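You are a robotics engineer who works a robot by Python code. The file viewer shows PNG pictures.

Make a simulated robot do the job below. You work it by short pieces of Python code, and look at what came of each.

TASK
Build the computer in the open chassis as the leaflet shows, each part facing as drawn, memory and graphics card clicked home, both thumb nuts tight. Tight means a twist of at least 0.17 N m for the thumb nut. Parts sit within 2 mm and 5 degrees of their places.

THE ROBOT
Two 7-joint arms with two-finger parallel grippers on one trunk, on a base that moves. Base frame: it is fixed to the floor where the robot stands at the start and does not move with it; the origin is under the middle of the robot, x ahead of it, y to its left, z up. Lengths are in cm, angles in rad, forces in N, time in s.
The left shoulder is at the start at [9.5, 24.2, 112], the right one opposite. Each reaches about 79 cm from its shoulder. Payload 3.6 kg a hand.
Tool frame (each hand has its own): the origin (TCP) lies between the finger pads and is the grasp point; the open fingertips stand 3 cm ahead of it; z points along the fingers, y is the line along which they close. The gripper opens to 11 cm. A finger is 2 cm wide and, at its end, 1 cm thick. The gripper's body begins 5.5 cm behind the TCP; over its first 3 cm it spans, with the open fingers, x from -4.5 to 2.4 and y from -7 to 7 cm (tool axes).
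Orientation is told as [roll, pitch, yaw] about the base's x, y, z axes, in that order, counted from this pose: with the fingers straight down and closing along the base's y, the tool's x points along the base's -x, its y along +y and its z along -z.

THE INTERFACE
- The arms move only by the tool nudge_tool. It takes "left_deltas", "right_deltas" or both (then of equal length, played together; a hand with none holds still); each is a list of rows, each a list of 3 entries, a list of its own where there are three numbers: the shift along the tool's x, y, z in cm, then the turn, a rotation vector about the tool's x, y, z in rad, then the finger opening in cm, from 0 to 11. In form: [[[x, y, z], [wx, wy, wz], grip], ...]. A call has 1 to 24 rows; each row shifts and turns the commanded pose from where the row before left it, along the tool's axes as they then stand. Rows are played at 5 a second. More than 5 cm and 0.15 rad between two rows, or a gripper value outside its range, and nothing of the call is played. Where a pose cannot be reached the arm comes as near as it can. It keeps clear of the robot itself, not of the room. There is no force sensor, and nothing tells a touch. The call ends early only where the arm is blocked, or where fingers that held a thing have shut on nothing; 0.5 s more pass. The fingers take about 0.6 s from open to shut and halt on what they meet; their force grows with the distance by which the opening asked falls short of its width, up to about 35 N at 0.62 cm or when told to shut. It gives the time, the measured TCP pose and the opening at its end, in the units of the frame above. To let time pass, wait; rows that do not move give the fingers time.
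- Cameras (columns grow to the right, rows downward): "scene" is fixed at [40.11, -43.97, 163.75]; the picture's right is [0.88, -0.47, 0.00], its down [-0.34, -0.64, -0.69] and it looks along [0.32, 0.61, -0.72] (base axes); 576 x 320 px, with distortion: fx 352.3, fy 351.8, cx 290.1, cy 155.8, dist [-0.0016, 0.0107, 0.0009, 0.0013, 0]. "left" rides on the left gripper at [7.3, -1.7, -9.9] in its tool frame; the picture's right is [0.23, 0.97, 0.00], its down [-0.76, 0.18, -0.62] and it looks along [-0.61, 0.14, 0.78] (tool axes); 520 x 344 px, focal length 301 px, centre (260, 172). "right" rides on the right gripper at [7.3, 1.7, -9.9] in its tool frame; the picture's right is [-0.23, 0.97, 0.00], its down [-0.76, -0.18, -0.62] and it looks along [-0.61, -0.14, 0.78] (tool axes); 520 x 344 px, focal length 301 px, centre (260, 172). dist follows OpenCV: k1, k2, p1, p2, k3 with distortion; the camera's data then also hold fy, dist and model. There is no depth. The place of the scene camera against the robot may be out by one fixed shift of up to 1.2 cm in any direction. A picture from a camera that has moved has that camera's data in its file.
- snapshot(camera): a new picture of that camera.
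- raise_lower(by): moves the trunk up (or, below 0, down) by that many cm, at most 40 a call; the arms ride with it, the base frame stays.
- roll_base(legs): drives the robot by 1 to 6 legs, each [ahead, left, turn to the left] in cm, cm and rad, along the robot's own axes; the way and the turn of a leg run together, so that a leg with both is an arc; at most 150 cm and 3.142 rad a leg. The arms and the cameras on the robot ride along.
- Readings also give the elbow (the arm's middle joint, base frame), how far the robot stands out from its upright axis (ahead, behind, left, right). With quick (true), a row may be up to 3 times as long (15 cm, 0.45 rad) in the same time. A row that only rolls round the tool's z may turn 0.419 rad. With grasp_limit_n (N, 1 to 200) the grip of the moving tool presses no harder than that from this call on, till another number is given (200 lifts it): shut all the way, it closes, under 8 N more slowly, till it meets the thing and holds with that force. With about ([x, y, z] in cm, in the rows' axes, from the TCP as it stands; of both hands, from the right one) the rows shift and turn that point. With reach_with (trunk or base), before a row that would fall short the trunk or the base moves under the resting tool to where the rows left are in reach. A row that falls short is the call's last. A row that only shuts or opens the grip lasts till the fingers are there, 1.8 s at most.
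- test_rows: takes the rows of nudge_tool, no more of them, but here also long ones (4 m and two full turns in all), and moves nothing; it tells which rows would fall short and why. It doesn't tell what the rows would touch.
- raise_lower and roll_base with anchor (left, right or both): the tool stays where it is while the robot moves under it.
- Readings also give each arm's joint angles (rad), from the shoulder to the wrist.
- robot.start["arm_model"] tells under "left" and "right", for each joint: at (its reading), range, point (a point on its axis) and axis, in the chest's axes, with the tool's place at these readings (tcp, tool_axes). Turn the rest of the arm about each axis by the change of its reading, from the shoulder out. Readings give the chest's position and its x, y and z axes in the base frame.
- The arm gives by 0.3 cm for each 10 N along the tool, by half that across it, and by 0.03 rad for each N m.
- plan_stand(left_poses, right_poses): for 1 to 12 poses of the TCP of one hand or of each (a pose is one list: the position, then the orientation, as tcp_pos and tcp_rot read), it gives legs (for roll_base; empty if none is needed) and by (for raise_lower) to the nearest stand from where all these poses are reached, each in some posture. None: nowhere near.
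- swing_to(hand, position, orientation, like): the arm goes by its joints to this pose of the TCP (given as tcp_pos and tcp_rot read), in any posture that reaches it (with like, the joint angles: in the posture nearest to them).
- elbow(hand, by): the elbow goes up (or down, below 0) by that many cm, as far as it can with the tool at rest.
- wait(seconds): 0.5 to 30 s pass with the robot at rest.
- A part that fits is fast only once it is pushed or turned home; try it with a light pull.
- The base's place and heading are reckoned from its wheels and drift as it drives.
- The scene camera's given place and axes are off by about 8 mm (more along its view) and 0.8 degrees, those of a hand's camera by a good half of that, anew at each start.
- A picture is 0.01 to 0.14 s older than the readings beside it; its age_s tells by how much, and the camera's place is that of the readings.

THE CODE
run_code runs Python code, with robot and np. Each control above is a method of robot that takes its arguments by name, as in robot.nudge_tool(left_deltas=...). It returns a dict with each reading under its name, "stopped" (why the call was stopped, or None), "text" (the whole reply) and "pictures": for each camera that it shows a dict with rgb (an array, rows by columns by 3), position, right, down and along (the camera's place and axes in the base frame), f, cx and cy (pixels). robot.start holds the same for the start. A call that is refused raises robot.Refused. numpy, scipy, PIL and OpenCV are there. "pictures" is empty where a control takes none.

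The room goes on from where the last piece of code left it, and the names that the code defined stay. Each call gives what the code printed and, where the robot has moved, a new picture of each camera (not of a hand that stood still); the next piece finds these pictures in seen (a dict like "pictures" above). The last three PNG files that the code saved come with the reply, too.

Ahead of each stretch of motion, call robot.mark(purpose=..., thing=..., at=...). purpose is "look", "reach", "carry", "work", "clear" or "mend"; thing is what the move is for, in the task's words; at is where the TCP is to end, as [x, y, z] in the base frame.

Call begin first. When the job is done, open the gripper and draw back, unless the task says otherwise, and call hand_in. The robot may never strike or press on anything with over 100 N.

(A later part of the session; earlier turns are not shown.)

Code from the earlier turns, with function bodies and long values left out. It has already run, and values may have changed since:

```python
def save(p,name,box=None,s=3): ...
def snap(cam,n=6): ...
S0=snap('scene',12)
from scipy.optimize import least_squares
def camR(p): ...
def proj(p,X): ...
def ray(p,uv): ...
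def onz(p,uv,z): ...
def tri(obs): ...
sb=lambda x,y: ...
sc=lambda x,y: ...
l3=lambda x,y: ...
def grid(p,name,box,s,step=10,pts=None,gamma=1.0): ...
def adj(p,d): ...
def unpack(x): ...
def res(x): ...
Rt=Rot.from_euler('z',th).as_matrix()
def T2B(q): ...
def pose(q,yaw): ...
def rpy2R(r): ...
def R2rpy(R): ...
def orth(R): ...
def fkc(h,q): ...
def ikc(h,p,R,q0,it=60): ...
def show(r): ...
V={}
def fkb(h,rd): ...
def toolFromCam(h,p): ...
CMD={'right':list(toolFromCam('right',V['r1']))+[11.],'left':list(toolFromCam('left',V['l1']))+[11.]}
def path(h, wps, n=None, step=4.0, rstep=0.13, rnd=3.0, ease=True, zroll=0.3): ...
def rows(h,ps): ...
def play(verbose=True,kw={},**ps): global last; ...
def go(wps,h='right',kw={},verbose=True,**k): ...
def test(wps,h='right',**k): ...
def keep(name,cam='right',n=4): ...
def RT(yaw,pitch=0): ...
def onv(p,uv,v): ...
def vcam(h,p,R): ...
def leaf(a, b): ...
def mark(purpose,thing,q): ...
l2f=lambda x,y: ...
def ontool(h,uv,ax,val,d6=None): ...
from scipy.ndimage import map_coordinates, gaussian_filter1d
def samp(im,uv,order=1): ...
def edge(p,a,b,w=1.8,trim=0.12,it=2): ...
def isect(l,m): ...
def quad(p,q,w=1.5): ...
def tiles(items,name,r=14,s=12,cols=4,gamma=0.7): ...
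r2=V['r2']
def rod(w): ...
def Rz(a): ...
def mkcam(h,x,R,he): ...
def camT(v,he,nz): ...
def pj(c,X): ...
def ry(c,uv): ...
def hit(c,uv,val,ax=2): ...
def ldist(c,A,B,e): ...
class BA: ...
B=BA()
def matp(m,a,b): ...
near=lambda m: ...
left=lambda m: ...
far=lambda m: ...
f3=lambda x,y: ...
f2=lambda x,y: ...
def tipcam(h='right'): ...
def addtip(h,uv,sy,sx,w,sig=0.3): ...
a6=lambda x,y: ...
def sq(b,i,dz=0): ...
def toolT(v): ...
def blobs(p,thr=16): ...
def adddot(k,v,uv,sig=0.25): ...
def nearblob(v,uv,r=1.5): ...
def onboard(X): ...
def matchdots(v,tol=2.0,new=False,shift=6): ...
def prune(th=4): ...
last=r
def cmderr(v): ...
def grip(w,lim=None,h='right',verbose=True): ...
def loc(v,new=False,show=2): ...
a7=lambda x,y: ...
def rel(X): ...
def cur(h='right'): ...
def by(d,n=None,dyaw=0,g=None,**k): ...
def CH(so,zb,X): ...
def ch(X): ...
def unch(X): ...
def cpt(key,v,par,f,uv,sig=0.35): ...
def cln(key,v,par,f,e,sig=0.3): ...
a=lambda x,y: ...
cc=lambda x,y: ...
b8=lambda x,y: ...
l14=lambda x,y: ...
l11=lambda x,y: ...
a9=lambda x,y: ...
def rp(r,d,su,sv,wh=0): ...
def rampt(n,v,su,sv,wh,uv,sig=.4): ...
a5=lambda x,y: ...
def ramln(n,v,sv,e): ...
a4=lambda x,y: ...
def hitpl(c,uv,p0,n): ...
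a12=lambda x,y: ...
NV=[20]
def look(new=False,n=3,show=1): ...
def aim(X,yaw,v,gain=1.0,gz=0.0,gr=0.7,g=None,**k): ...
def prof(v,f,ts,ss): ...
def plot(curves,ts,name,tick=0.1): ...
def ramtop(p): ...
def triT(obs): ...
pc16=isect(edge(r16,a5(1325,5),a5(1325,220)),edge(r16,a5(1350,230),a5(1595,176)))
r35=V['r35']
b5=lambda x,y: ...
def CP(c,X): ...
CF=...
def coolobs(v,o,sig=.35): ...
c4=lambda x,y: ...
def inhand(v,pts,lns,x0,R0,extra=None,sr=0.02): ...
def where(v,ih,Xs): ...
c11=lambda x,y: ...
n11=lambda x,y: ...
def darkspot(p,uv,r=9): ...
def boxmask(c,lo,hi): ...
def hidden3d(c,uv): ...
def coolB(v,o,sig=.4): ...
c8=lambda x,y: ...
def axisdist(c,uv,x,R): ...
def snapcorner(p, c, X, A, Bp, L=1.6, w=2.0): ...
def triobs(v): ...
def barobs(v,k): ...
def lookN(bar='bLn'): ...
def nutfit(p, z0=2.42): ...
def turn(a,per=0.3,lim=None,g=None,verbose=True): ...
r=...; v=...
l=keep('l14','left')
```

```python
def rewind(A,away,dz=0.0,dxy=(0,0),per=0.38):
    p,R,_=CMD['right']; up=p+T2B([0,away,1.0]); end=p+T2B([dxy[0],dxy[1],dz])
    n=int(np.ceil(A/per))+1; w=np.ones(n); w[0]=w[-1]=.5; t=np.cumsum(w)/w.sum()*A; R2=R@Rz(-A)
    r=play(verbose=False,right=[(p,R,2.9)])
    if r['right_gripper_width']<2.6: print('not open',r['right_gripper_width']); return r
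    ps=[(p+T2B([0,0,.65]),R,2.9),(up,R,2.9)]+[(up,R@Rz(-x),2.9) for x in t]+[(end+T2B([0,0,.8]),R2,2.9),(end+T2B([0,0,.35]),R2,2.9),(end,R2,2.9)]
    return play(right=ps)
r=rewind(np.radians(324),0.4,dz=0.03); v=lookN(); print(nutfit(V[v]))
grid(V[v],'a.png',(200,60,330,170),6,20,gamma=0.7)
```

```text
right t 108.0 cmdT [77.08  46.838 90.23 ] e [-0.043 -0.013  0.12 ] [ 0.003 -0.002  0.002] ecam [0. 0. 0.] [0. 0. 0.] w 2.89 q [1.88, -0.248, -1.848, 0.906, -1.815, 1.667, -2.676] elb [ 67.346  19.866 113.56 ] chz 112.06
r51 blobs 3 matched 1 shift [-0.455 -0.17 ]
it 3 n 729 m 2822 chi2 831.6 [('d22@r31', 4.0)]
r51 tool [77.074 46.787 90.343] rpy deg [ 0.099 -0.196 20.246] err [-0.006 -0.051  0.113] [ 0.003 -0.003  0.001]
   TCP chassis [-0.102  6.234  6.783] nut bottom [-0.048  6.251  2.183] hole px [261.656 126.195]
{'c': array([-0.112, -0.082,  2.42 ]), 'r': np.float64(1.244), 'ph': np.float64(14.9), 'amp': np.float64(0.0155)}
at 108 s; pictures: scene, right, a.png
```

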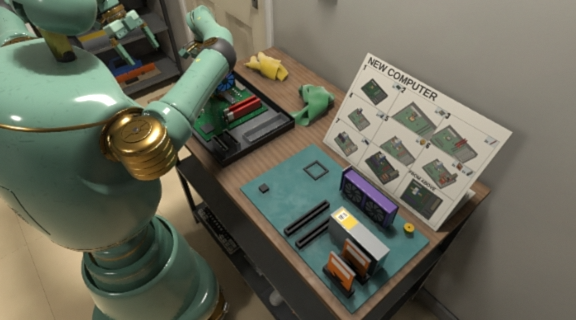

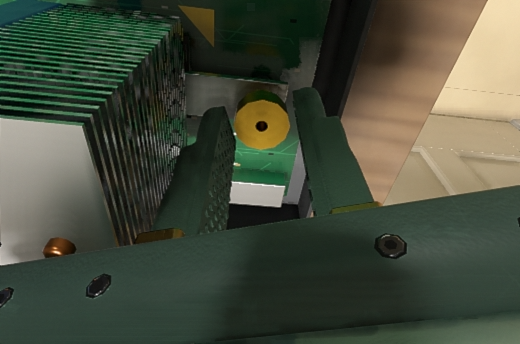

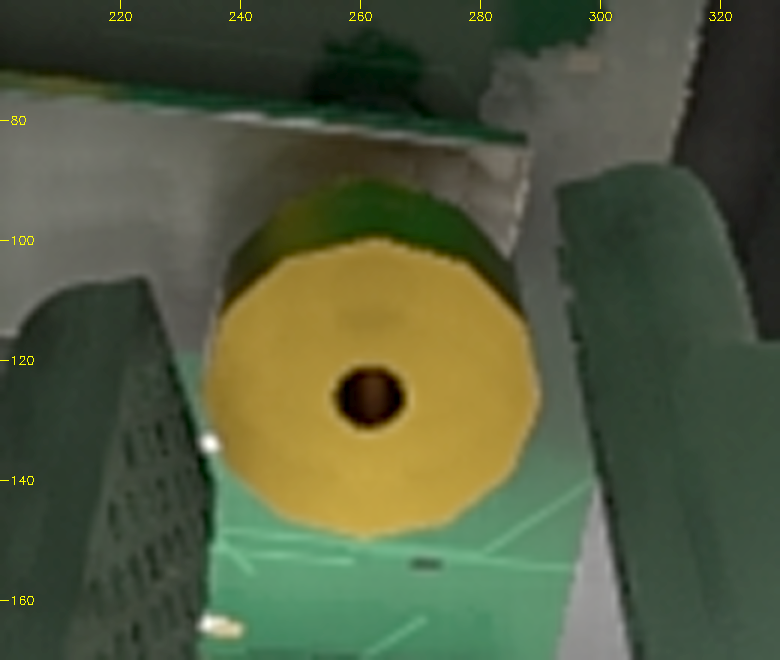

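```python
R_=CMD['right'][1]; q=T2B(cur()+[0.09,-0.035,0])
r=play(kw={'grasp_limit_n':13},right=[(q,R_,2.9),(q,R_,0)]); p=keep('tmp',n=2); print(nutfit(p))
r=turn(2.0); v=lookN(None); print(nutfit(V[v]))
if cmderr(v)[1][2]<0.009 and not r['stopped']:
    r=turn(1.5); v=lookN(None); print(nutfit(V[v]))
    if cmderr(v)[1][2]<0.009 and not r['stopped']:
        r=turn(2.9-r['right_joint angles'][6]); v=lookN(None); print(nutfit(V[v]))
l=keep('l14','left'); grid(l,'c.png',(290,120,340,185),10,10,gamma=0.6)
```

```text
right t 109.2 cmdT [77.17  46.803 90.23 ] e [ 0.098 -0.096  0.05 ] [ 0.003 -0.001  0.002] ecam [0. 0. 0.] [0. 0. 0.] w 2.33 q [1.88, -0.246, -1.848, 0.906, -1.813, 1.667, -2.679] elb [ 67.346  19.866 113.56 ] chz 112.02
{'c': array([-0.078, -0.018,  2.42 ]), 'r': np.float64(1.245), 'ph': np.float64(14.9), 'amp': np.float64(0.015)}
right t 111.4 cmdT [77.17  46.803 90.23 ] e [0.178 0.092 0.11 ] [-0.001  0.003 -0.002] ecam [0. 0. 0.] [0. 0. 0.] w 2.25 q [1.824, -0.243, -1.745, 0.885, -1.962, 1.751, -0.714] elb [ 67.31   19.639 112.39 ] chz 112.04
r52 blobs 15 matched 11 shift [ 0.264 -1.043]
it 3 n 735 m 2850 chi2 842.1 [('d22@r31', 4.0)]
r52 tool [77.197 46.837 90.292] rpy deg [ -0.227  -0.026 -94.41 ] err [0.027 0.034 0.062] [-0.     0.004 -0.   ]
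   TCP chassis [0.02  6.28  6.729] nut bottom [-0.012  6.24   2.129] hole px [263.086 126.493]
{'c': array([-0.144, -0.025,  2.42 ]), 'r': np.float64(1.226), 'ph': np.float64(7.9), 'amp': np.float64(0.0195)}
right t 113.2 cmdT [77.17  46.803 90.23 ] e [ 0.075 -0.112  0.11 ] [ 0.003  0.001 -0.004] ecam [0. 0. 0.] [0. 0. 0.] w 2.31 q [1.758, -0.229, -1.62, 0.899, -2.143, 1.836, 0.761] elb [ 67.581  19.318 110.85 ] chz 112.04
r53 blobs 5 matched 5 shift [1.146 0.033]
it 2 n 741 m 2866 chi2 844.2 [('d22@r31', 4.0)]
r53 tool [77.257 46.731 90.292] rpy deg [ -0.208  -0.017 179.464] err [ 0.086 -0.072  0.062] [ 0.004  0.    -0.003]
   TCP chassis [0.079 6.176 6.728] nut bottom [0.038 6.203 2.128] hole px [263.197 126.381]
{'c': array([-0.139, -0.018,  2.42 ]), 'r': np.float64(1.245), 'ph': np.float64(7.7), 'amp': np.float64(0.0159)}
right t 115.4 cmdT [77.17  46.803 90.23 ] e [-0.068 -0.165 -0.01 ] [-0.004 -0.002 -0.004] ecam [0. 0. 0.] [0. 0. 0.] w 2.31 q [1.641, -0.237, -1.398, 0.901, -2.485, 2.019, 2.801] elb [ 66.975  19.697 108.   ] chz 112.03
it 3 n 747 m 2872 chi2 844.2 [('d22@r31', 4.0)]
r54 tool [77.101 46.691 90.193] rpy deg [-0.204  0.056 56.824] err [-0.069 -0.112 -0.037] [-0.003 -0.002 -0.005]
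   TCP chassis [-0.077  6.137  6.629] nut bottom [-0.036  6.152  2.029] hole px [263.28  126.289]
{'c': array([-0.135, -0.014,  2.42 ]), 'r': np.float64(1.217), 'ph': np.float64(7.2), 'amp': np.float64(0.0177)}
at 115 s; pictures: scene, right, c.png
```

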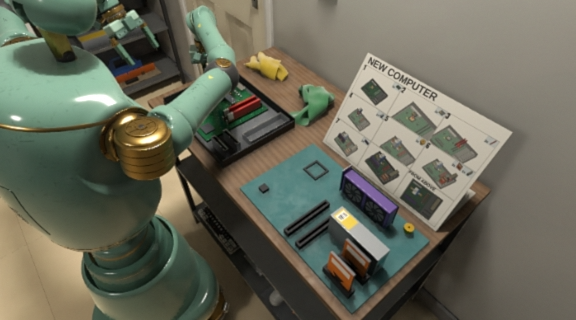

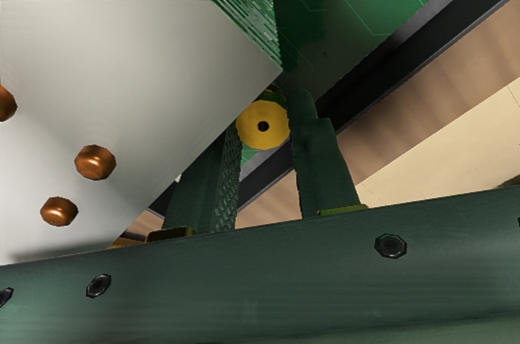

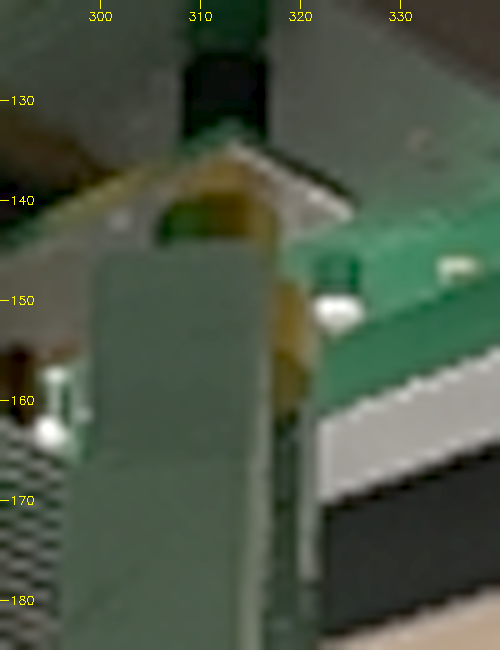

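```python
def regrip(lim,z0=2.42,gain=0.8):
    p=keep('tmp',n=2); f=nutfit(p,z0); print('before',f); c=f['c']; R_=CMD['right'][1]
    q=CMD['right'][0]+R_@[c[0]*gain,c[1]*gain,0]
    ps=[(q,R_,2.9),(q,R_,0)] if np.hypot(c[0],c[1])>0.05 else [(CMD['right'][0],R_,0)]
    if np.hypot(c[0],c[1])>0.3: print('too far'); return None
    r=play(kw={'grasp_limit_n':lim},right=ps); return r
r=rewind(np.radians(308),0.4,dz=-0.05,dxy=(0.0,0.0))
r=regrip(13); v=lookN(); print(nutfit(V[v]))
r=turn(1.6); v=lookN(None); print(nutfit(V[v]))
```

```text
right t 120.7 cmdT [77.17  46.803 90.18 ] e [ 0.112 -0.028 -0.04 ] [ 0.     0.    -0.004] ecam [0. 0. 0.] [0. 0. 0.] w 2.88 q [1.874, -0.248, -1.84, 0.899, -1.829, 1.677, -2.419] elb [ 67.597  20.05  113.44 ] chz 111.98
before {'c': array([-0.05 ,  0.012,  2.42 ]), 'r': np.float64(1.251), 'ph': np.float64(16.1), 'amp': np.float64(0.0149)}
right t 122.1 cmdT [77.209 46.816 90.18 ] e [ 0.05  -0.006  0.01 ] [-0.002  0.001  0.   ] ecam [0. 0. 0.] [0. 0. 0.] w 2.31 q [1.874, -0.253, -1.841, 0.888, -1.826, 1.682, -2.431] elb [ 67.105  19.885 113.77 ] chz 111.99
r55 blobs 5 matched 2 shift [ 1.555 -0.022]
it 2 n 753 m 2890 chi2 851.8 [('d22@r31', 4.0)]
r55 tool [77.189 46.791 90.284] rpy deg [-0.214  0.078  5.137] err [-0.02  -0.025  0.104] [-0.004  0.001  0.001]
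   TCP chassis [0.01  6.234 6.721] nut bottom [0.046 6.21  2.121] hole px [262.779 124.448]
{'c': array([-0.039, -0.016,  2.42 ]), 'r': np.float64(1.243), 'ph': np.float64(16.4), 'amp': np.float64(0.0155)}
right t 124.3 cmdT [77.209 46.816 90.18 ] e [ 0.042 -0.045 -0.03 ] [ 0.004  0.003 -0.005] ecam [0. 0. 0.] [0. 0. 0.] w 2.25 q [1.815, -0.234, -1.73, 0.897, -1.984, 1.754, -0.841] elb [ 67.729  19.594 112.44 ] chz 112.1
r56 blobs 20 matched 14 shift [ 0.062 -1.346]
it 3 n 759 m 2924 chi2 860.2 [('d22@r31', 4.0)]
r56 tool [77.199 46.732 90.238] rpy deg [ -0.08    0.217 -86.778] err [-0.01  -0.084  0.058] [ 0.004  0.002 -0.004]
   TCP chassis [0.019 6.172 6.676] nut bottom [0.004 6.149 2.076] hole px [262.741 124.509]
{'c': array([-0.044, -0.019,  2.42 ]), 'r': np.float64(1.233), 'ph': np.float64(18.8), 'amp': np.float64(0.0149)}
at 124 s; pictures: scene, right
```

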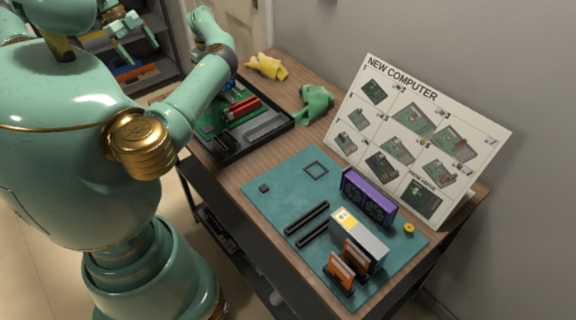

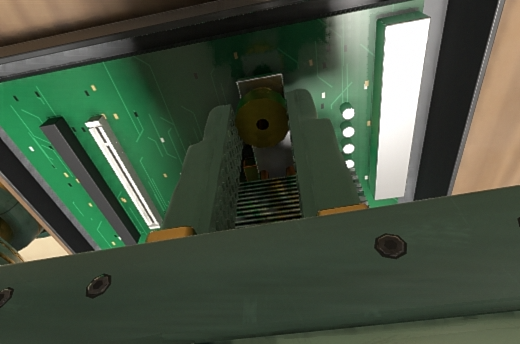

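```python
def screw(step=1.3,lagmax=0.0045,ph=None):
    global r,v
    while True:
        a=min(step,2.9-last['right_joint angles'][6])
        if a<0.25: print('wrist end'); return False
        if 2.9-last['right_joint angles'][6]-a<0.3: a=2.9-last['right_joint angles'][6]
        r=turn(a); v=lookN(None); f=nutfit(V[v]); print(f)
        d=0 if ph is None else (f['ph']-ph+15)%30-15; ph=f['ph']
        if cmderr(v)[1][2]>lagmax or abs(d)>8 or r['stopped']: print('resists'); return True
screw(ph=18.8)
l=keep('l15','left'); loc('l15'); A=np.linspace(0,6.28,13); grid(l,'c.png',(290,120,340,185),12,10,gamma=0.6,pts=pj(B.cam('l15'),ch(np.c_[.77*np.cos(A),6.2+.77*np.sin(A),A*0+1.98])))
```

```text
right t 126.1 cmdT [77.209 46.816 90.18 ] e [ 0.058 -0.068  0.18 ] [ 0.002  0.003 -0.006] ecam [0. 0. 0.] [0. 0. 0.] w 2.25 q [1.761, -0.23, -1.625, 0.899, -2.136, 1.836, 0.428] elb [ 67.462  19.486 110.8  ] chz 112.07
r57 blobs 6 matched 4 shift [-0.368 -0.618]
it 3 n 765 m 2938 chi2 866.0 [('d22@r31', 4.0)]
r57 tool [77.206 46.743 90.27 ] rpy deg [  -0.161   -0.106 -161.386] err [-0.003 -0.073  0.09 ] [ 0.002  0.003 -0.006]
   TCP chassis [0.025 6.182 6.707] nut bottom [-0.028  6.189  2.107] hole px [262.751 124.498]
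{'c': array([-0.045, -0.018,  2.42 ]), 'r': np.float64(1.242), 'ph': np.float64(20.9), 'amp': np.float64(0.0149)}
right t 127.7 cmdT [77.209 46.816 90.18 ] e [ 0.064 -0.039  0.16 ] [-0.003  0.001 -0.006] ecam [0. 0. 0.] [0. 0. 0.] w 2.29 q [1.709, -0.236, -1.525, 0.888, -2.288, 1.918, 1.682] elb [ 67.201  19.457 109.34 ] chz 112.07
it 3 n 771 m 2944 chi2 866.0 [('d22@r31', 4.0)]
r58 tool [77.243 46.761 90.35 ] rpy deg [  0.141   0.115 124.107] err [ 0.034 -0.055  0.17 ] [-0.003  0.001 -0.006]
   TCP chassis [0.062 6.2   6.788] nut bottom [0.044 6.225 2.187] hole px [271.759 126.074]
{'c': array([-0.165,  0.366,  2.42 ]), 'r': np.float64(1.228), 'ph': np.float64(22.2), 'amp': np.float64(0.0288)}
right t 129.2 cmdT [77.209 46.816 90.18 ] e [ 0.093 -0.045  0.15 ] [-0.003  0.007 -0.008] ecam [0. 0. 0.] [0. 0. 0.] w 2.29 q [1.623, -0.248, -1.365, 0.88, -2.527, 2.042, 2.815] elb [ 66.944  19.999 107.62 ] chz 112.15
it 3 n 777 m 2950 chi2 866.0 [('d22@r31', 4.0)]
r59 tool [77.258 46.807 90.298] rpy deg [ 0.175  0.335 54.215] err [ 0.049 -0.009  0.118] [-0.003  0.006 -0.008]
   TCP chassis [0.077 6.246 6.735] nut bottom [0.082 6.259 2.135] hole px [262.864 124.385]
{'c': array([-0.041, -0.012,  2.42 ]), 'r': np.float64(1.249), 'ph': np.float64(21.6), 'amp': np.float64(0.0146)}
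wrist end
l15 blobs 25 matched 24 shift [0.235 0.036]
it 2 n 783 m 3004 chi2 911.1 [('d8@l15', 5.1), ('d8@l6', 4.3)]
it 3 n 783 m 2998 chi2 834.3 [('ram1_l-1@r17', 3.9), ('ram2_-111@r17', 3.8)]
l15 tool [59.936 61.134 99.847] rpy deg [  0.201 -27.841 -64.172] err [-0.064  0.134 -0.153] [ 0.004 -0.002 -0.001]
at 129 s; pictures: scene, right, c.png
```

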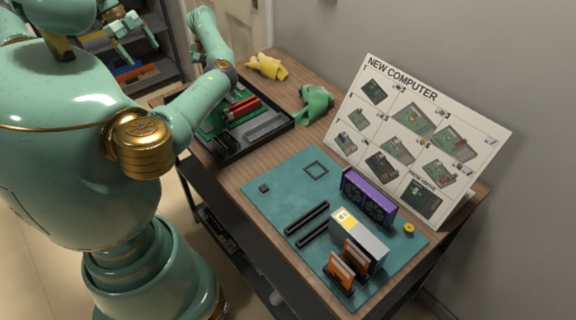

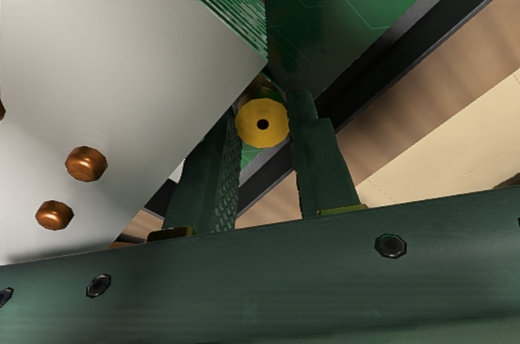

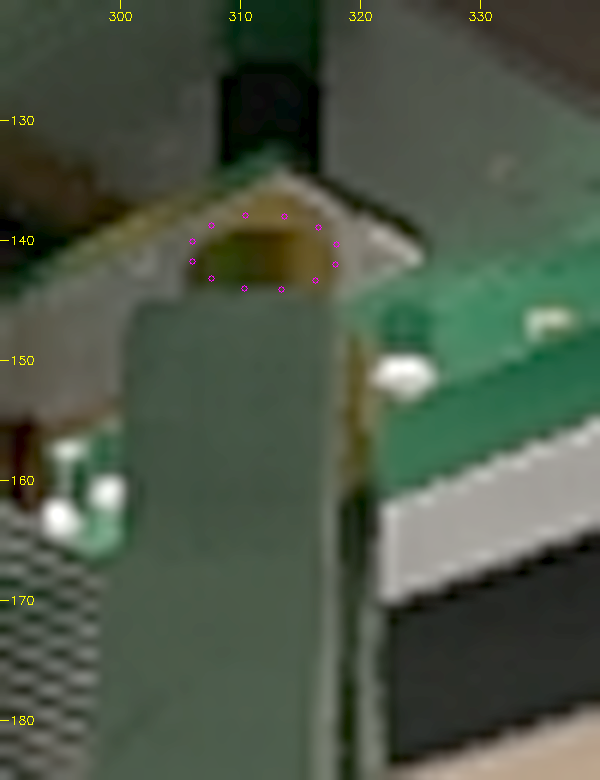

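```python
def collar(lv,yc=6.2):
    c=B.cam(lv); d=unch(c[0])[:2]-[0,yc]; a0=np.arctan2(d[1],d[0]); A=a0+np.linspace(-.5,.1,12); zs=np.arange(1.6,2.9,.01)
    Y=prof(lv,lambda z,a:ch([.77*np.cos(a),yc+.77*np.sin(a),z]),zs,A).sum(1); g=gaussian_filter1d(Y,6,order=1); return zs[g.argmin()]
print('collar',collar('l15'),collar('l14'))
r=rewind(np.radians(323),0.4,dz=-0.03,dxy=(-0.02,0.0))
r=regrip(13,2.36); p=keep('tmp',n=2); print(nutfit(p,2.36))
r=turn(3.05-last['right_joint angles'][6]); v=lookN(None); print(nutfit(V[v],2.36))
l=keep('l16','left'); loc('l16'); print('collar',collar('l16')); grid(l,'c.png',(290,120,340,185),10,10,gamma=0.6)
```

```text
collar 2.130000000000001 2.2800000000000007
right t 134.2 cmdT [77.189 46.816 90.15 ] e [-0.005 -0.123  0.07 ] [-0.001 -0.003 -0.002] ecam [0. 0. 0.] [0. 0. 0.] w 2.9 q [1.869, -0.243, -1.831, 0.906, -1.845, 1.682, -2.635] elb [ 67.088  19.654 113.5  ] chz 112.14
before {'c': array([0.027, 0.137, 2.36 ]), 'r': np.float64(1.236), 'ph': np.float64(14.6), 'amp': np.float64(0.0141)}
right t 135.5 cmdT [77.135 46.914 90.15 ] e [0.113 0.093 0.03 ] [-0.004 -0.002 -0.003] ecam [0. 0. 0.] [0. 0. 0.] w 2.35 q [1.868, -0.253, -1.833, 0.887, -1.841, 1.688, -2.646] elb [ 66.989  20.572 113.09 ] chz 112.14
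{'c': array([ 0.004, -0.016,  2.36 ]), 'r': np.float64(1.241), 'ph': np.float64(14.1), 'amp': np.float64(0.0156)}
right t 139.9 cmdT [77.135 46.914 90.15 ] e [ 0.206 -0.1    0.05 ] [-0.003 -0.001 -0.004] ecam [0. 0. 0.] [0. 0. 0.] w 2.25 q [1.637, -0.248, -1.391, 0.881, -2.496, 2.021, 2.889] elb [ 66.891  19.786 108.04 ] chz 112.15
r60 blobs 1 matched 0 shift [0. 0.]
it 3 n 795 m 3010 chi2 834.3 [('ram1_l-1@r17', 3.9)]
r60 tool [77.24  46.768 90.196] rpy deg [-0.165  0.228 51.058] err [ 0.105 -0.146  0.046] [-0.005  0.    -0.004]
   TCP chassis [0.059 6.207 6.633] nut bottom [0.091 6.209 2.033] hole px [262.4   122.915]
{'c': array([ 0.069, -0.008,  2.36 ]), 'r': np.float64(1.232), 'ph': np.float64(7.6), 'amp': np.float64(0.0182)}
l16 blobs 24 matched 23 shift [-0.247  0.542]
it 3 n 801 m 3062 chi2 848.7 [('ram1_l-1@r17', 3.9), ('ram2_-111@r17', 3.8)]
l16 tool [59.965 61.106 99.873] rpy deg [  0.225 -27.791 -64.204] err [-0.035  0.106 -0.127] [ 0.005 -0.002 -0.002]
collar 2.0400000000000005
at 140 s; pictures: scene, right, c.png
```

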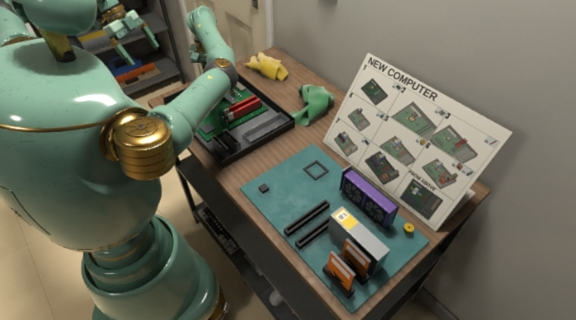

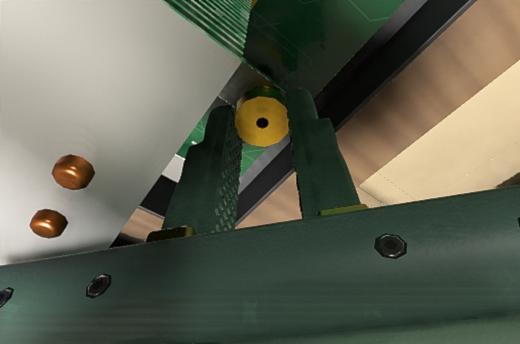

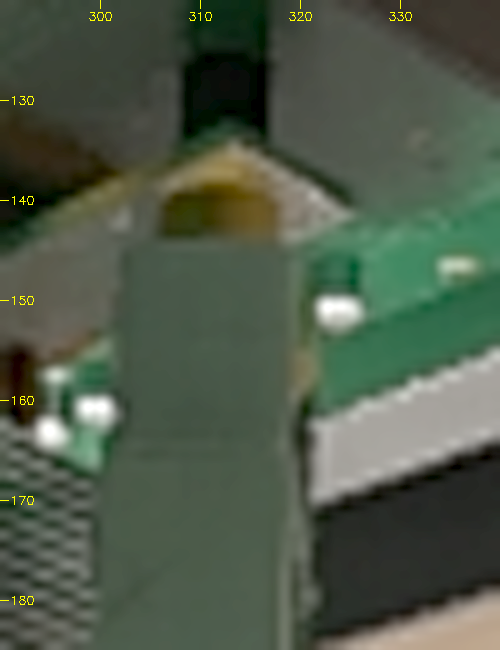

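```python
r=rewind(np.radians(337),0.4,dz=0.0,dxy=(0.02,-0.06))
r=regrip(13,2.4,0.6); p=keep('tmp',n=2); f=nutfit(p,2.4); print(f)
screw(step=1.85,ph=f['ph'],lagmax=0.003)
l=keep('l17','left'); loc('l17'); print('collar',collar('l17')); grid(l,'c.png',(290,120,340,185),10,10,gamma=0.6)
```

```text
right t 145.0 cmdT [77.155 46.854 90.15 ] e [0.091 0.092 0.1  ] [-0.003  0.003 -0.004] ecam [0. 0. 0.] [0. 0. 0.] w 2.84 q [1.888, -0.264, -1.873, 0.876, -1.782, 1.663, -2.833] elb [ 67.07   20.515 113.74 ] chz 112.08
before {'c': array([ 0.153, -0.058,  2.4  ]), 'r': np.float64(1.233), 'ph': np.float64(14.0), 'amp': np.float64(0.0151)}
right t 146.3 cmdT [77.091 46.78  90.15 ] e [0.158 0.033 0.11 ] [-0.002 -0.    -0.004] ecam [0. 0. 0.] [0. 0. 0.] w 2.45 q [1.892, -0.253, -1.871, 0.897, -1.784, 1.66, -2.819] elb [ 66.971  19.83  114.2  ] chz 112.09
{'c': array([0.042, 0.006, 2.4  ]), 'r': np.float64(1.227), 'ph': np.float64(14.1), 'amp': np.float64(0.0146)}
right t 148.9 cmdT [77.091 46.78  90.15 ] e [0.145 0.015 0.09 ] [ 0.001 -0.003 -0.001] ecam [0. 0. 0.] [0. 0. 0.] w 2.45 q [1.836, -0.237, -1.768, 0.902, -1.934, 1.728, -0.986] elb [ 67.504  19.589 112.7  ] chz 112.19
r61 blobs 27 matched 18 shift [ 0.913 -0.133]
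it 3 n 807 m 3106 chi2 857.6 [('ram1_l-1@r17', 3.9)]
r61 tool [77.181 46.773 90.261] rpy deg [  0.106  -0.011 -77.755] err [ 0.09  -0.007  0.111] [ 0.    -0.002 -0.001]
   TCP chassis [-0.002  6.212  6.693] nut bottom [0.005 6.172 2.093] hole px [262.877 123.118]
{'c': array([0.02 , 0.002, 2.42 ]), 'r': np.float64(1.228), 'ph': np.float64(15.3), 'amp': np.float64(0.0151)}
right t 151.0 cmdT [77.091 46.78  90.15 ] e [ 0.042 -0.036 -0.05 ] [ 0.004  0.002 -0.003] ecam [0. 0. 0.] [0. 0. 0.] w 2.3 q [1.756, -0.225, -1.618, 0.909, -2.147, 1.838, 0.827] elb [ 67.627  19.391 110.78 ] chz 112.19
r62 blobs 4 matched 4 shift [0.567 0.209]
it 3 n 813 m 3120 chi2 859.2 [('ram1_l-1@r17', 3.9)]
r62 tool [77.082 46.736 90.19 ] rpy deg [ -0.235  -0.153 176.122] err [-0.009 -0.044  0.04 ] [ 0.004  0.002 -0.003]
   TCP chassis [-0.1    6.177  6.623] nut bottom [-0.15   6.209  2.023] hole px [262.109 120.976]
{'c': array([ 0.132, -0.008,  2.42 ]), 'r': np.float64(1.229), 'ph': np.float64(17.6), 'amp': np.float64(0.0167)}
right t 152.9 cmdT [77.091 46.78  90.15 ] e [ 0.015 -0.122  0.11 ] [ 0.    -0.004 -0.004] ecam [0. 0. 0.] [0. 0. 0.] w 2.43 q [1.642, -0.232, -1.405, 0.911, -2.475, 2.012, 2.798] elb [ 67.03   19.369 108.12 ] chz 112.2
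it 1 n 819 m 3126 chi2 859.2 [('ram1_l-1@r17', 3.9)]
r63 tool [77.078 46.606 90.248] rpy deg [-0.175 -0.095 57.403] err [-0.013 -0.174  0.098] [-0.    -0.003 -0.003]
   TCP chassis [-0.106  6.047  6.681] nut bottom [-0.059  6.074  2.081] hole px [263.467 125.207]
{'c': array([-0.088,  0.004,  2.42 ]), 'r': np.float64(1.225), 'ph': np.float64(21.7), 'amp': np.float64(0.0193)}
wrist end
l17 blobs 25 matched 23 shift [-0.22   0.517]
it 3 n 825 m 3178 chi2 869.8 [('ram1_l-1@r17', 3.9), ('ram2_-111@r17', 3.8)]
l17 tool [59.964 61.102 99.869] rpy deg [  0.22  -27.782 -64.173] err [-0.036  0.102 -0.131] [ 0.005 -0.001 -0.001]
collar 1.7100000000000002
at 153 s; pictures: scene, right, c.png
```

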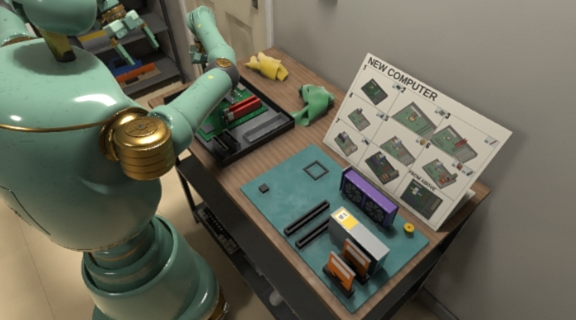

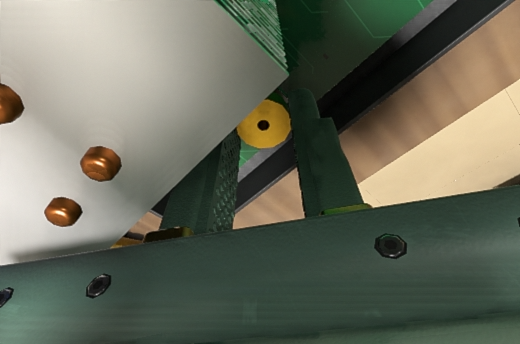

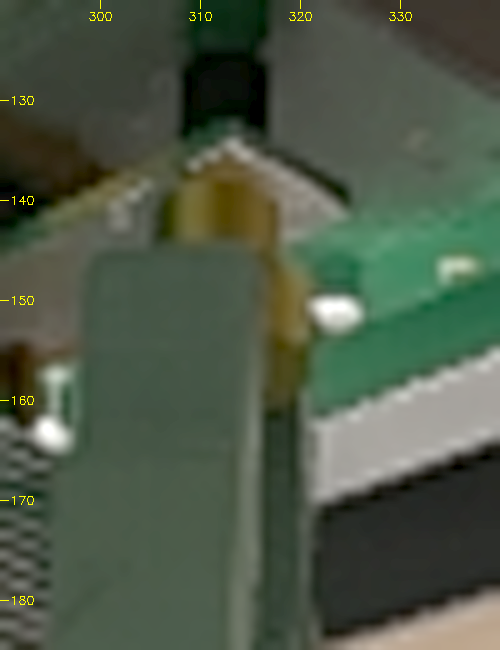

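```python
r=rewind(np.radians(323),0.45,dz=-0.04,dxy=(0.06,0.06))
r=regrip(22,2.45,0.5); v=lookN(); f=nutfit(V[v],2.45); print(f)
r=turn(0.75,per=0.2); v=lookN(None); f=nutfit(V[v],2.45); print(f)
```

```text
right t 158.1 cmdT [77.151 46.84  90.11 ] e [ 0.071 -0.012  0.01 ] [-0.003  0.003 -0.004] ecam [0. 0. 0.] [0. 0. 0.] w 2.91 q [1.876, -0.253, -1.852, 0.894, -1.812, 1.67, -2.686] elb [ 67.384  20.155 113.74 ] chz 112.17
before {'c': array([-0.094, -0.014,  2.45 ]), 'r': np.float64(1.25), 'ph': np.float64(14.2), 'amp': np.float64(0.0161)}
right t 158.8 cmdT [77.197 46.85  90.11 ] e [ 0.058 -0.008  0.02 ] [-0.003  0.004 -0.004] ecam [0. 0. 0.] [0. 0. 0.] w 2.43 q [1.876, -0.257, -1.854, 0.883, -1.81, 1.674, -2.693] elb [ 67.258  20.037 113.36 ] chz 112.18
r64 blobs 2 matched 1 shift [3.05  1.734]
it 3 n 831 m 3194 chi2 988.1 [('d47@r64', 10.1)]
it 3 n 831 m 3192 chi2 872.5 [('ram1_l-1@r17', 3.9)]
r64 tool [77.189 46.791 90.186] rpy deg [-0.058  0.266 20.221] err [-0.009 -0.059  0.076] [-0.003  0.004 -0.006]
   TCP chassis [0.005 6.231 6.612] nut bottom [0.027 6.223 2.012] hole px [262.745 124.227]
{'c': array([-0.051, -0.021,  2.45 ]), 'r': np.float64(1.248), 'ph': np.float64(14.2), 'amp': np.float64(0.0168)}
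right t 160.1 cmdT [77.197 46.85  90.11 ] e [ 0.101 -0.047  0.   ] [-0.003  0.     0.005] ecam [0. 0. 0.] [0. 0. 0.] w 2.37 q [1.845, -0.248, -1.794, 0.885, -1.897, 1.714, -1.963] elb [ 67.155  19.681 112.71 ] chz 112.23
r65 blobs 7 matched 5 shift [ 0.31 -1.92]
it 2 n 837 m 3214 chi2 879.2 [('ram1_l-1@r17', 3.9)]
r65 tool [77.277 46.757 90.151] rpy deg [ -0.198   0.008 -22.133] err [ 0.079 -0.092  0.041] [-0.003  0.001  0.005]
   TCP chassis [0.095 6.193 6.575] nut bottom [0.121 6.154 1.975] hole px [262.211 122.094]
{'c': array([ 0.056, -0.021,  2.45 ]), 'r': np.float64(1.243), 'ph': np.float64(11.7), 'amp': np.float64(0.0163)}
at 160 s; pictures: scene, right
```

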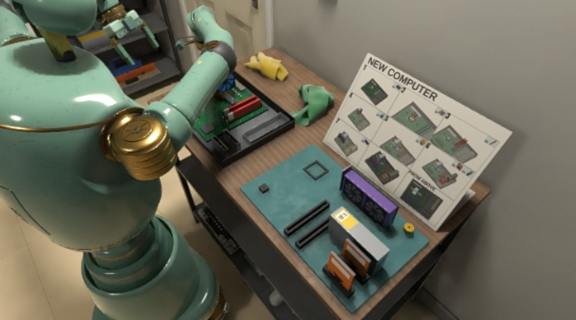

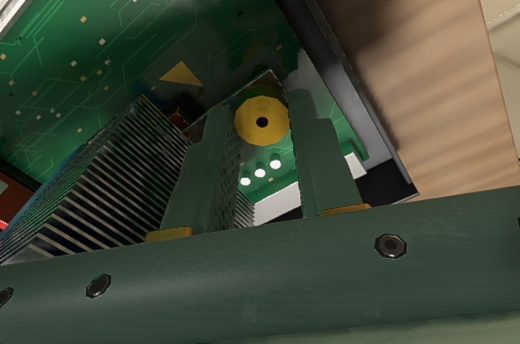

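```python
r=turn(0.2,per=0.1); v=lookN(None); f=nutfit(V[v],2.45); print(f)
```

```text
right t 161.0 cmdT [77.197 46.85  90.11 ] e [ 0.095 -0.077  0.01 ] [-0.001 -0.001 -0.001] ecam [0. 0. 0.] [0. 0. 0.] w 2.41 q [1.841, -0.244, -1.785, 0.892, -1.911, 1.717, -1.754] elb [ 67.204  19.722 112.53 ] chz 112.22
r66 blobs 15 matched 8 shift [ 1.947 -0.39 ]
it 3 n 843 m 3242 chi2 901.8 [('ram1_l-1@r17', 3.9)]
r66 tool [77.284 46.717 90.151] rpy deg [ -0.07   -0.132 -33.898] err [ 0.087 -0.133  0.041] [-0.002 -0.001 -0.   ]
   TCP chassis [0.099 6.152 6.576] nut bottom [0.132 6.11  1.976] hole px [262.053 121.598]
{'c': array([ 0.082, -0.023,  2.45 ]), 'r': np.float64(1.242), 'ph': np.float64(0.4), 'amp': np.float64(0.0155)}
at 161 s; pictures: scene, right
```

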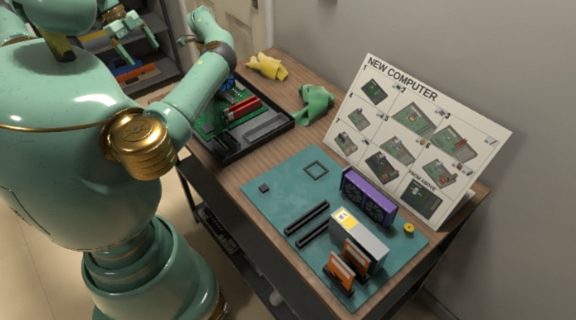

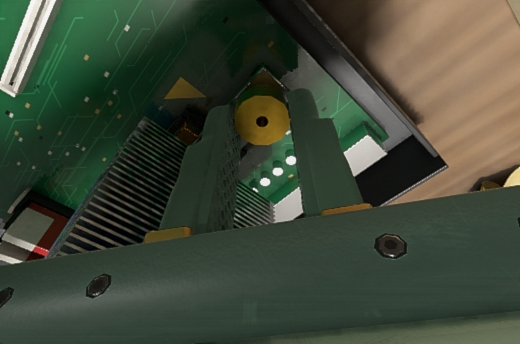

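```python
p_,R_,_=CMD['right']
r=play(kw={'grasp_limit_n':200},right=[(p_,R_,0),(p_,R_@Rz(.06),0),(p_,R_@Rz(.13),0),(p_,R_@Rz(.2),0)]); v=lookN(None); f=nutfit(V[v],2.45); print(f)
```

```text
right t 162.3 cmdT [77.197 46.85  90.11 ] e [ 0.048 -0.057  0.01 ] [-0.002  0.005 -0.004] ecam [0. 0. 0.] [0. 0. 0.] w 2.34 q [1.836, -0.244, -1.777, 0.887, -1.92, 1.726, -1.557] elb [ 67.422  19.739 112.79 ] chz 112.22
r67 blobs 17 matched 9 shift [-0.887 -0.833]
it 3 n 849 m 3272 chi2 910.7 [('ram1_l-1@r17', 3.9)]
r67 tool [77.243 46.754 90.155] rpy deg [ -0.261   0.149 -45.576] err [ 0.046 -0.096  0.045] [-0.001  0.005 -0.004]
   TCP chassis [0.06  6.188 6.58 ] nut bottom [0.058 6.147 1.98 ] hole px [262.311 122.874]
{'c': array([ 0.016, -0.026,  2.45 ]), 'r': np.float64(1.239), 'ph': np.float64(19.5), 'amp': np.float64(0.0159)}
at 162 s; pictures: scene, right
```

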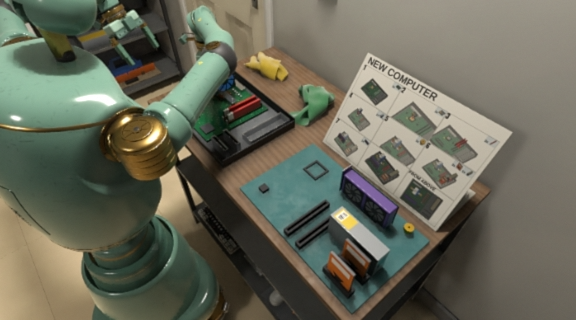

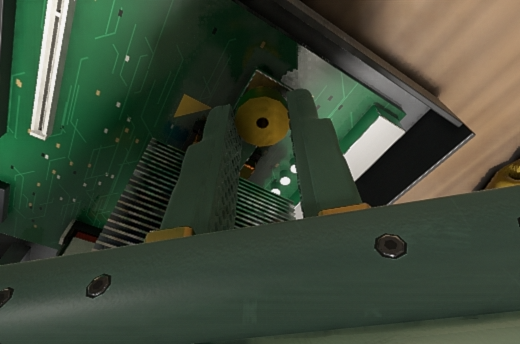

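```python
r=turn(0.135,per=0.07); v=lookN(None); f=nutfit(V[v],2.45); print(f)
for k in ('r64','r65','r66','r67',v): print(k,np.round(cmderr(k)[1][2],4),V[k]['rd']['right_joint angles'][6],V[k]['rd']['right_gripper_width'], 'nut angle',round((nutfit(V[k],2.45)['ph']-np.degrees(R2rpy(B.tool(k)[1])[2]))%30,1))
```

```text
right t 163.1 cmdT [77.197 46.85  90.11 ] e [ 0.046 -0.067  0.01 ] [ 0.002  0.003 -0.007] ecam [0. 0. 0.] [0. 0. 0.] w 2.23 q [1.833, -0.241, -1.77, 0.89, -1.929, 1.728, -1.419] elb [ 67.236  19.378 112.71 ] chz 112.23
r68 blobs 19 matched 12 shift [0.331 0.246]
it 3 n 855 m 3308 chi2 923.5 [('d84@r12', 4.5)]
it 3 n 855 m 3306 chi2 898.3 [('ram1_l-1@r17', 3.9)]
r68 tool [77.231 46.734 90.168] rpy deg [ -0.104   0.203 -53.472] err [ 0.034 -0.116  0.058] [ 0.002  0.004 -0.007]
   TCP chassis [0.048 6.168 6.592] nut bottom [0.047 6.138 1.992] hole px [262.339 122.906]
{'c': array([ 0.014, -0.025,  2.45 ]), 'r': np.float64(1.242), 'ph': np.float64(10.2), 'amp': np.float64(0.0141)}
r64 -0.0057 -2.693 2.43 nut angle 23.9
r65 0.0051 -1.963 2.37 nut angle 3.8
r66 -0.0004 -1.754 2.41 nut angle 4.3
r67 -0.0041 -1.557 2.34 nut angle 5.1
r68 -0.0069 -1.419 2.23 nut angle 3.7
at 163 s; pictures: scene, right
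```

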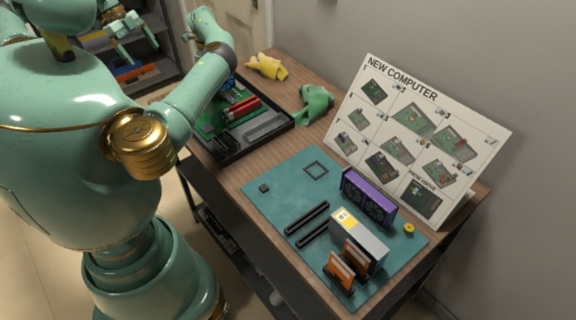

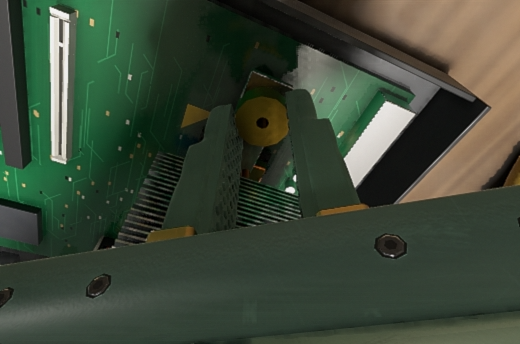

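```python
def nutang(k,z0=2.45): return round((nutfit(V[k],z0)['ph']-np.degrees(R2rpy(B.tool(k)[1])[2]))%30,1)
r=turn(0.18,per=0.09); v=lookN(None); print(nutfit(V[v],2.45),'nut angle',nutang(v),'lag',cmderr(v)[1][2])
```

```text
right t 163.7 cmdT [77.197 46.85  90.11 ] e [-0.007 -0.025  0.11 ] [-0.004  0.003  0.008] ecam [0. 0. 0.] [0. 0. 0.] w 2.23 q [1.829, -0.244, -1.765, 0.887, -1.939, 1.735, -1.257] elb [ 67.328  19.88  112.4  ] chz 112.11
r69 blobs 25 matched 18 shift [-0.935 -0.158]
it 3 n 861 m 3352 chi2 915.8 [('ram1_l-1@r17', 3.9)]
r69 tool [77.218 46.758 90.18 ] rpy deg [ -0.167  -0.056 -62.727] err [ 0.021 -0.091  0.07 ] [-0.002  0.002  0.012]
   TCP chassis [0.036 6.192 6.605] nut bottom [0.035 6.142 2.005] hole px [262.529 123.373]
{'c': array([-0.01 , -0.022,  2.45 ]), 'r': np.float64(1.236), 'ph': np.float64(5.6), 'amp': np.float64(0.0131)} nut angle 8.3 lag 0.01159982078749809
at 164 s; pictures: scene, right
```

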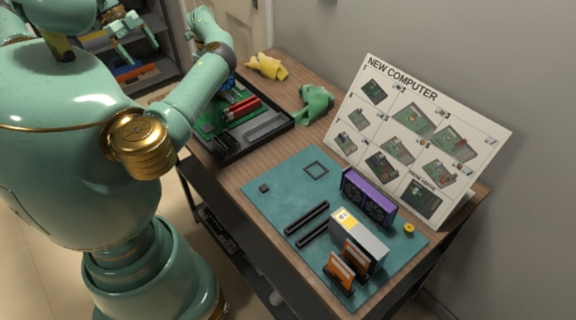

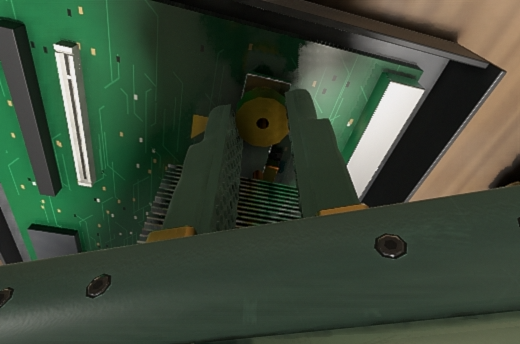

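```python
m=B.P['mat'];cb=B.P['cool'];d=B.P['coold'];rd=B.P['ramd']
SP=[(matp(m,0,0),sb(62,412)),(B.P['nut1'],sb(409,418)),(B.P['blk'][:3],sb(203,403)),(CP(cb,[0,-6.2,0]),sb(605,367)),(CP(cb,CF['tNL'](d)),sb(419,157)),(CP(cb,CF['tFL'](d)),sb(553,73)),(B.P['sock'][:3],sc(500,333)),(B.P['studL'],sc(438,247)),(np.mean([B.P['tri%d'%i] for i in range(3)],0),sc(433,335)),(np.mean([B.P['cpu%d'%i] for i in range(4)],0),sb(340,536)),(rp(B.P['ram2'],rd,-1,0,.5),sb(437,702)),(rp(B.P['ram1'],rd,-1,0,.5),sb(365,626)),(matp(np.r_[m[:5],43.75],0,1),sb(735,1163)),(matp(np.r_[m[:5],43.75],1,1),sb(1195,727))]
o=least_squares(lambda x:np.r_[np.concatenate([proj(adj(S0,x),T2B(X))[0]-uv for X,uv in SP])/.4,x[:3]/1.5],np.zeros(6),loss='soft_l1'); SC=adj(S0,o.x); print(o.x,np.round(o.fun*.4,1))
def sray(uv): o_,d_=ray(SC,uv); return Rt.T@o_,Rt.T@d_
def shit(uv,z): o_,d_=sray(uv); return o_+d_*(z-o_[2])/d_[2]
def tri2(obs):
    R_=[sray(uv) if v_=='s' else (B.cam(v_)[0],ry(B.cam(v_),uv)) for v_,uv in obs]
    A=sum(np.eye(3)-np.outer(d,d) for o,d in R_); b=sum((np.eye(3)-np.outer(d,d))@o for o,d in R_); X=np.linalg.solve(A,b)
    f=lambda X:np.concatenate([(proj(SC,T2B(X))[0] if v_=='s' else pj(B.cam(v_),X))-uv for v_,uv in obs]); o=least_squares(f,X); return o.x,o.fun.round(1)
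s8=lambda x,y:(310+x/8,150+y/8)
print('nut2',shit(s8(792,617),84.95))
print('gpu top near right',tri2([('s',s8(640,508)),('r2',f2(1531,637))]))
print('gpu top far right',tri2([('s',s8(703,456)),('r2',f2(1390,560))]))
print('bracket top near',tri2([('s',s8(262,168)),('r35',(435.5,33))]))
print('psu',tri2([('s',s8(163,512)),('r16',pc16)]),[shit(s8(*q),90.6) for q in[(260,449),(641,796),(541,886)]])
grid(r35,'a.png',(360,0,520,200),6,20,gamma=.6)
grid(r2,'b.png',(0,0,170,100),7,20,gamma=.6)
```

```text
[ 1.45  -0.177  1.367 -0.032  0.002 -0.001] [-0.7 -0.7 -0.1  0.5 -0.1  0.4  0.   0.2  0.4 -0.5 -0.1  0.5  0.1  0.1 -0.1 -0.3 -0.   0.  -0.   0.2  0.2  0.   0.3  0.1 -0.6 -0.3  0.3 -0.4  0.4 -0.   0.4]
nut2 [ 84.601 -34.851  84.95 ]
gpu top near right (array([ 79.88 , -30.894,  90.961]), array([-0.5,  0.3,  0. ,  0.1]))
gpu top far right (array([ 82.863, -30.883,  90.866]), array([-0.5,  0.4,  0.1,  0.2]))
bracket top near (array([ 79.793, -15.044,  92.207]), array([-0.2, -0. ,  0. , -0. ]))
psu (array([ 68.811, -22.113,  91.215]), array([ 0.1,  0. , -0. ,  0. ])) [array([ 72.966, -22.095,  90.6  ]), array([ 72.984, -36.943,  90.6  ]), array([ 68.808, -36.955,  90.6  ])]
at 164 s; pictures: a.png, b.png
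```

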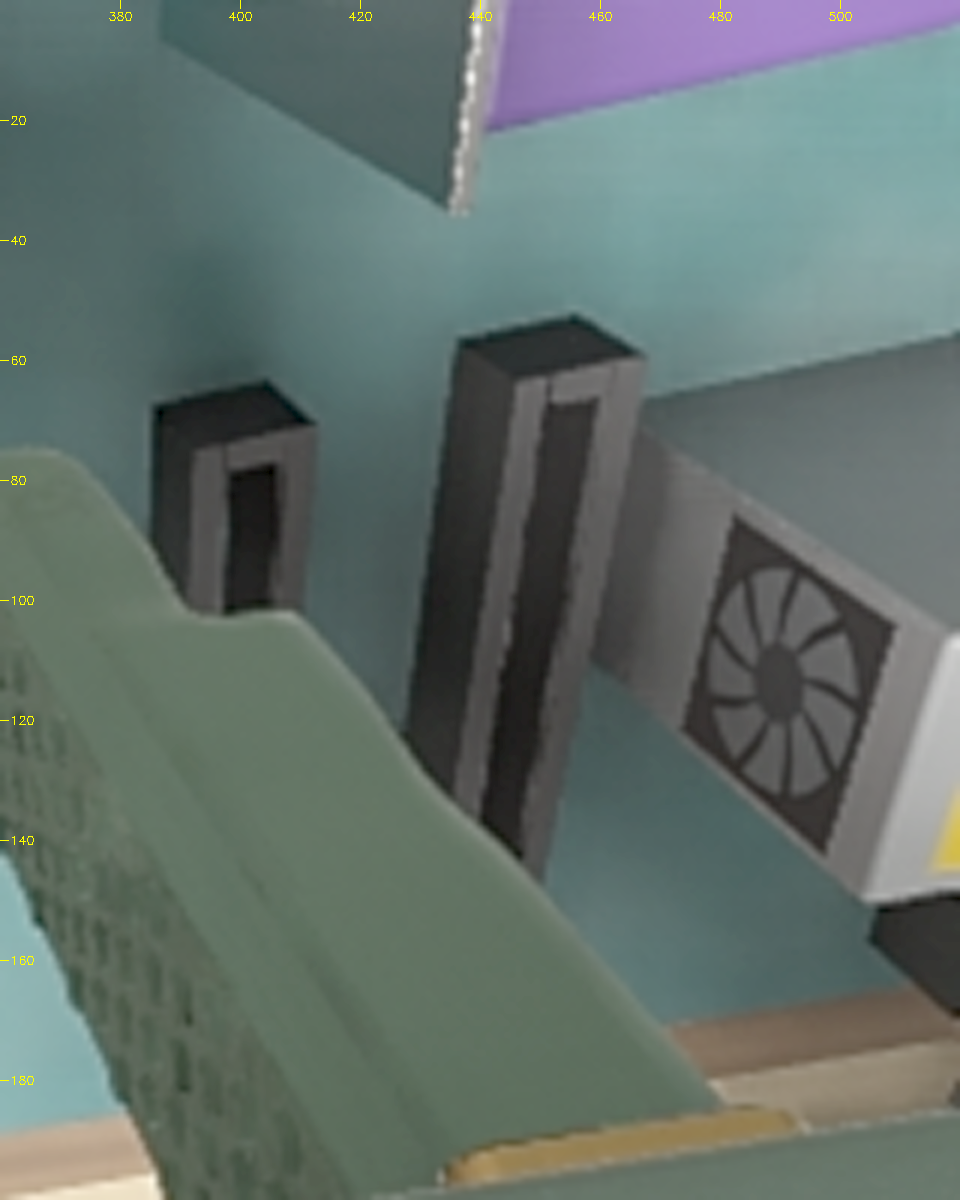

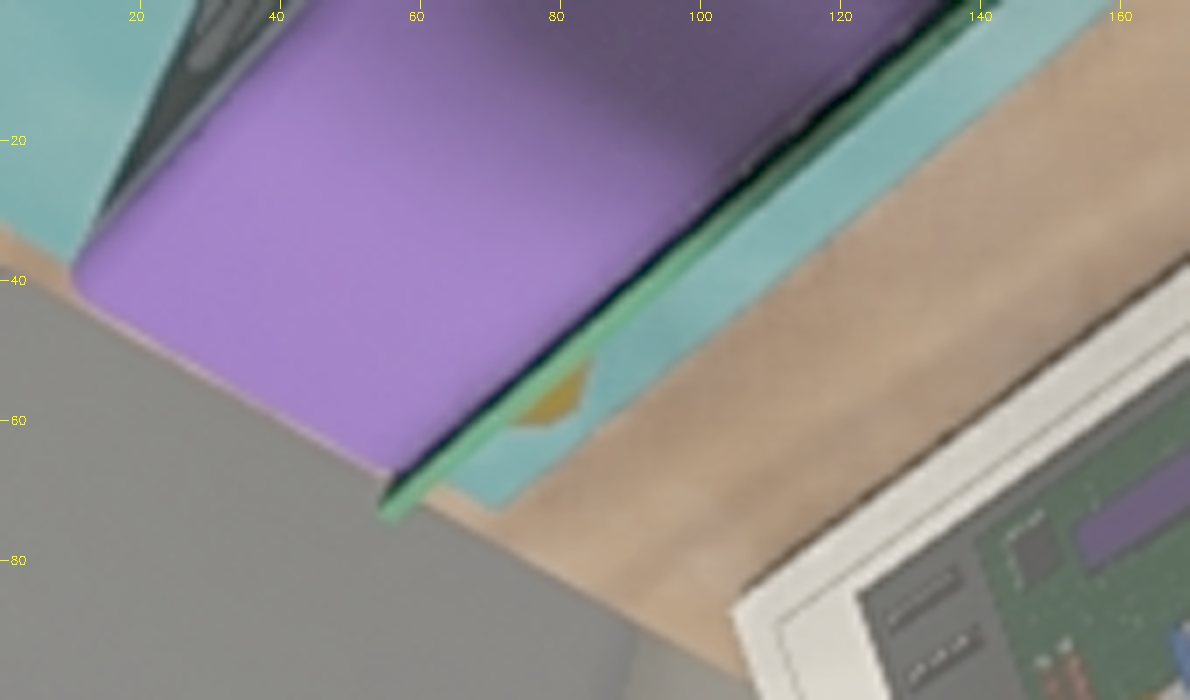

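```python
mark('clear','thumb nut 1',cur()+[0,0.4,11])
r=grip(2.9,verbose=False); c0_=cur(); print(r['right_gripper_width'])
w=[(T2B(c0_+[0,0,1.2]),None,2.9),(T2B(c0_+[0,.5,11.5]),None,2.9),(T2B((79,20,101.5)),RT(-80),4.2),(T2B((81.5,-19,100)),RT(-95),5.5)]
w2=[(T2B((84.6,-34.8,96.5)),RT(-100),4.4),(T2B((84.6,-34.8,89.8)),RT(-100),4.2)]
test(w+w2+[(T2B((84.6,-34.8,87.2)),None)],step=5,rnd=1.5)
mark('reach','thumb nut 2',(84.6,-34.85,87.4))
if r['right_gripper_width']>2.7:
    r=go(w,rnd=1.5); v='r%d'%NV[0]; NV[0]+=1; p=keep(v); print(v); grid(p,'a.png',(0,0,520,260),3,20,gamma=0.7)
    l=keep('l18','left'); grid(l['rgb'][::-1,::-1],'b.png',(160,110,340,240),6,0,gamma=0.7)
```

```text
2.94
23 rows every row is in reach
right t 169.2 cmdT [ 81.5 -19.  100. ] e [-0.126 -0.207  0.08 ] [ 0.002  0.001 -0.003] ecam [0. 0. 0.] [0. 0. 0.] w 5.54 q [2.313, 1.424, -1.944, 1.529, -2.238, 2.133, -1.915] elb [ 53.055 -24.974 114.46 ] chz 112.14
r70
at 169 s; pictures: scene, right, a.png, b.png
```

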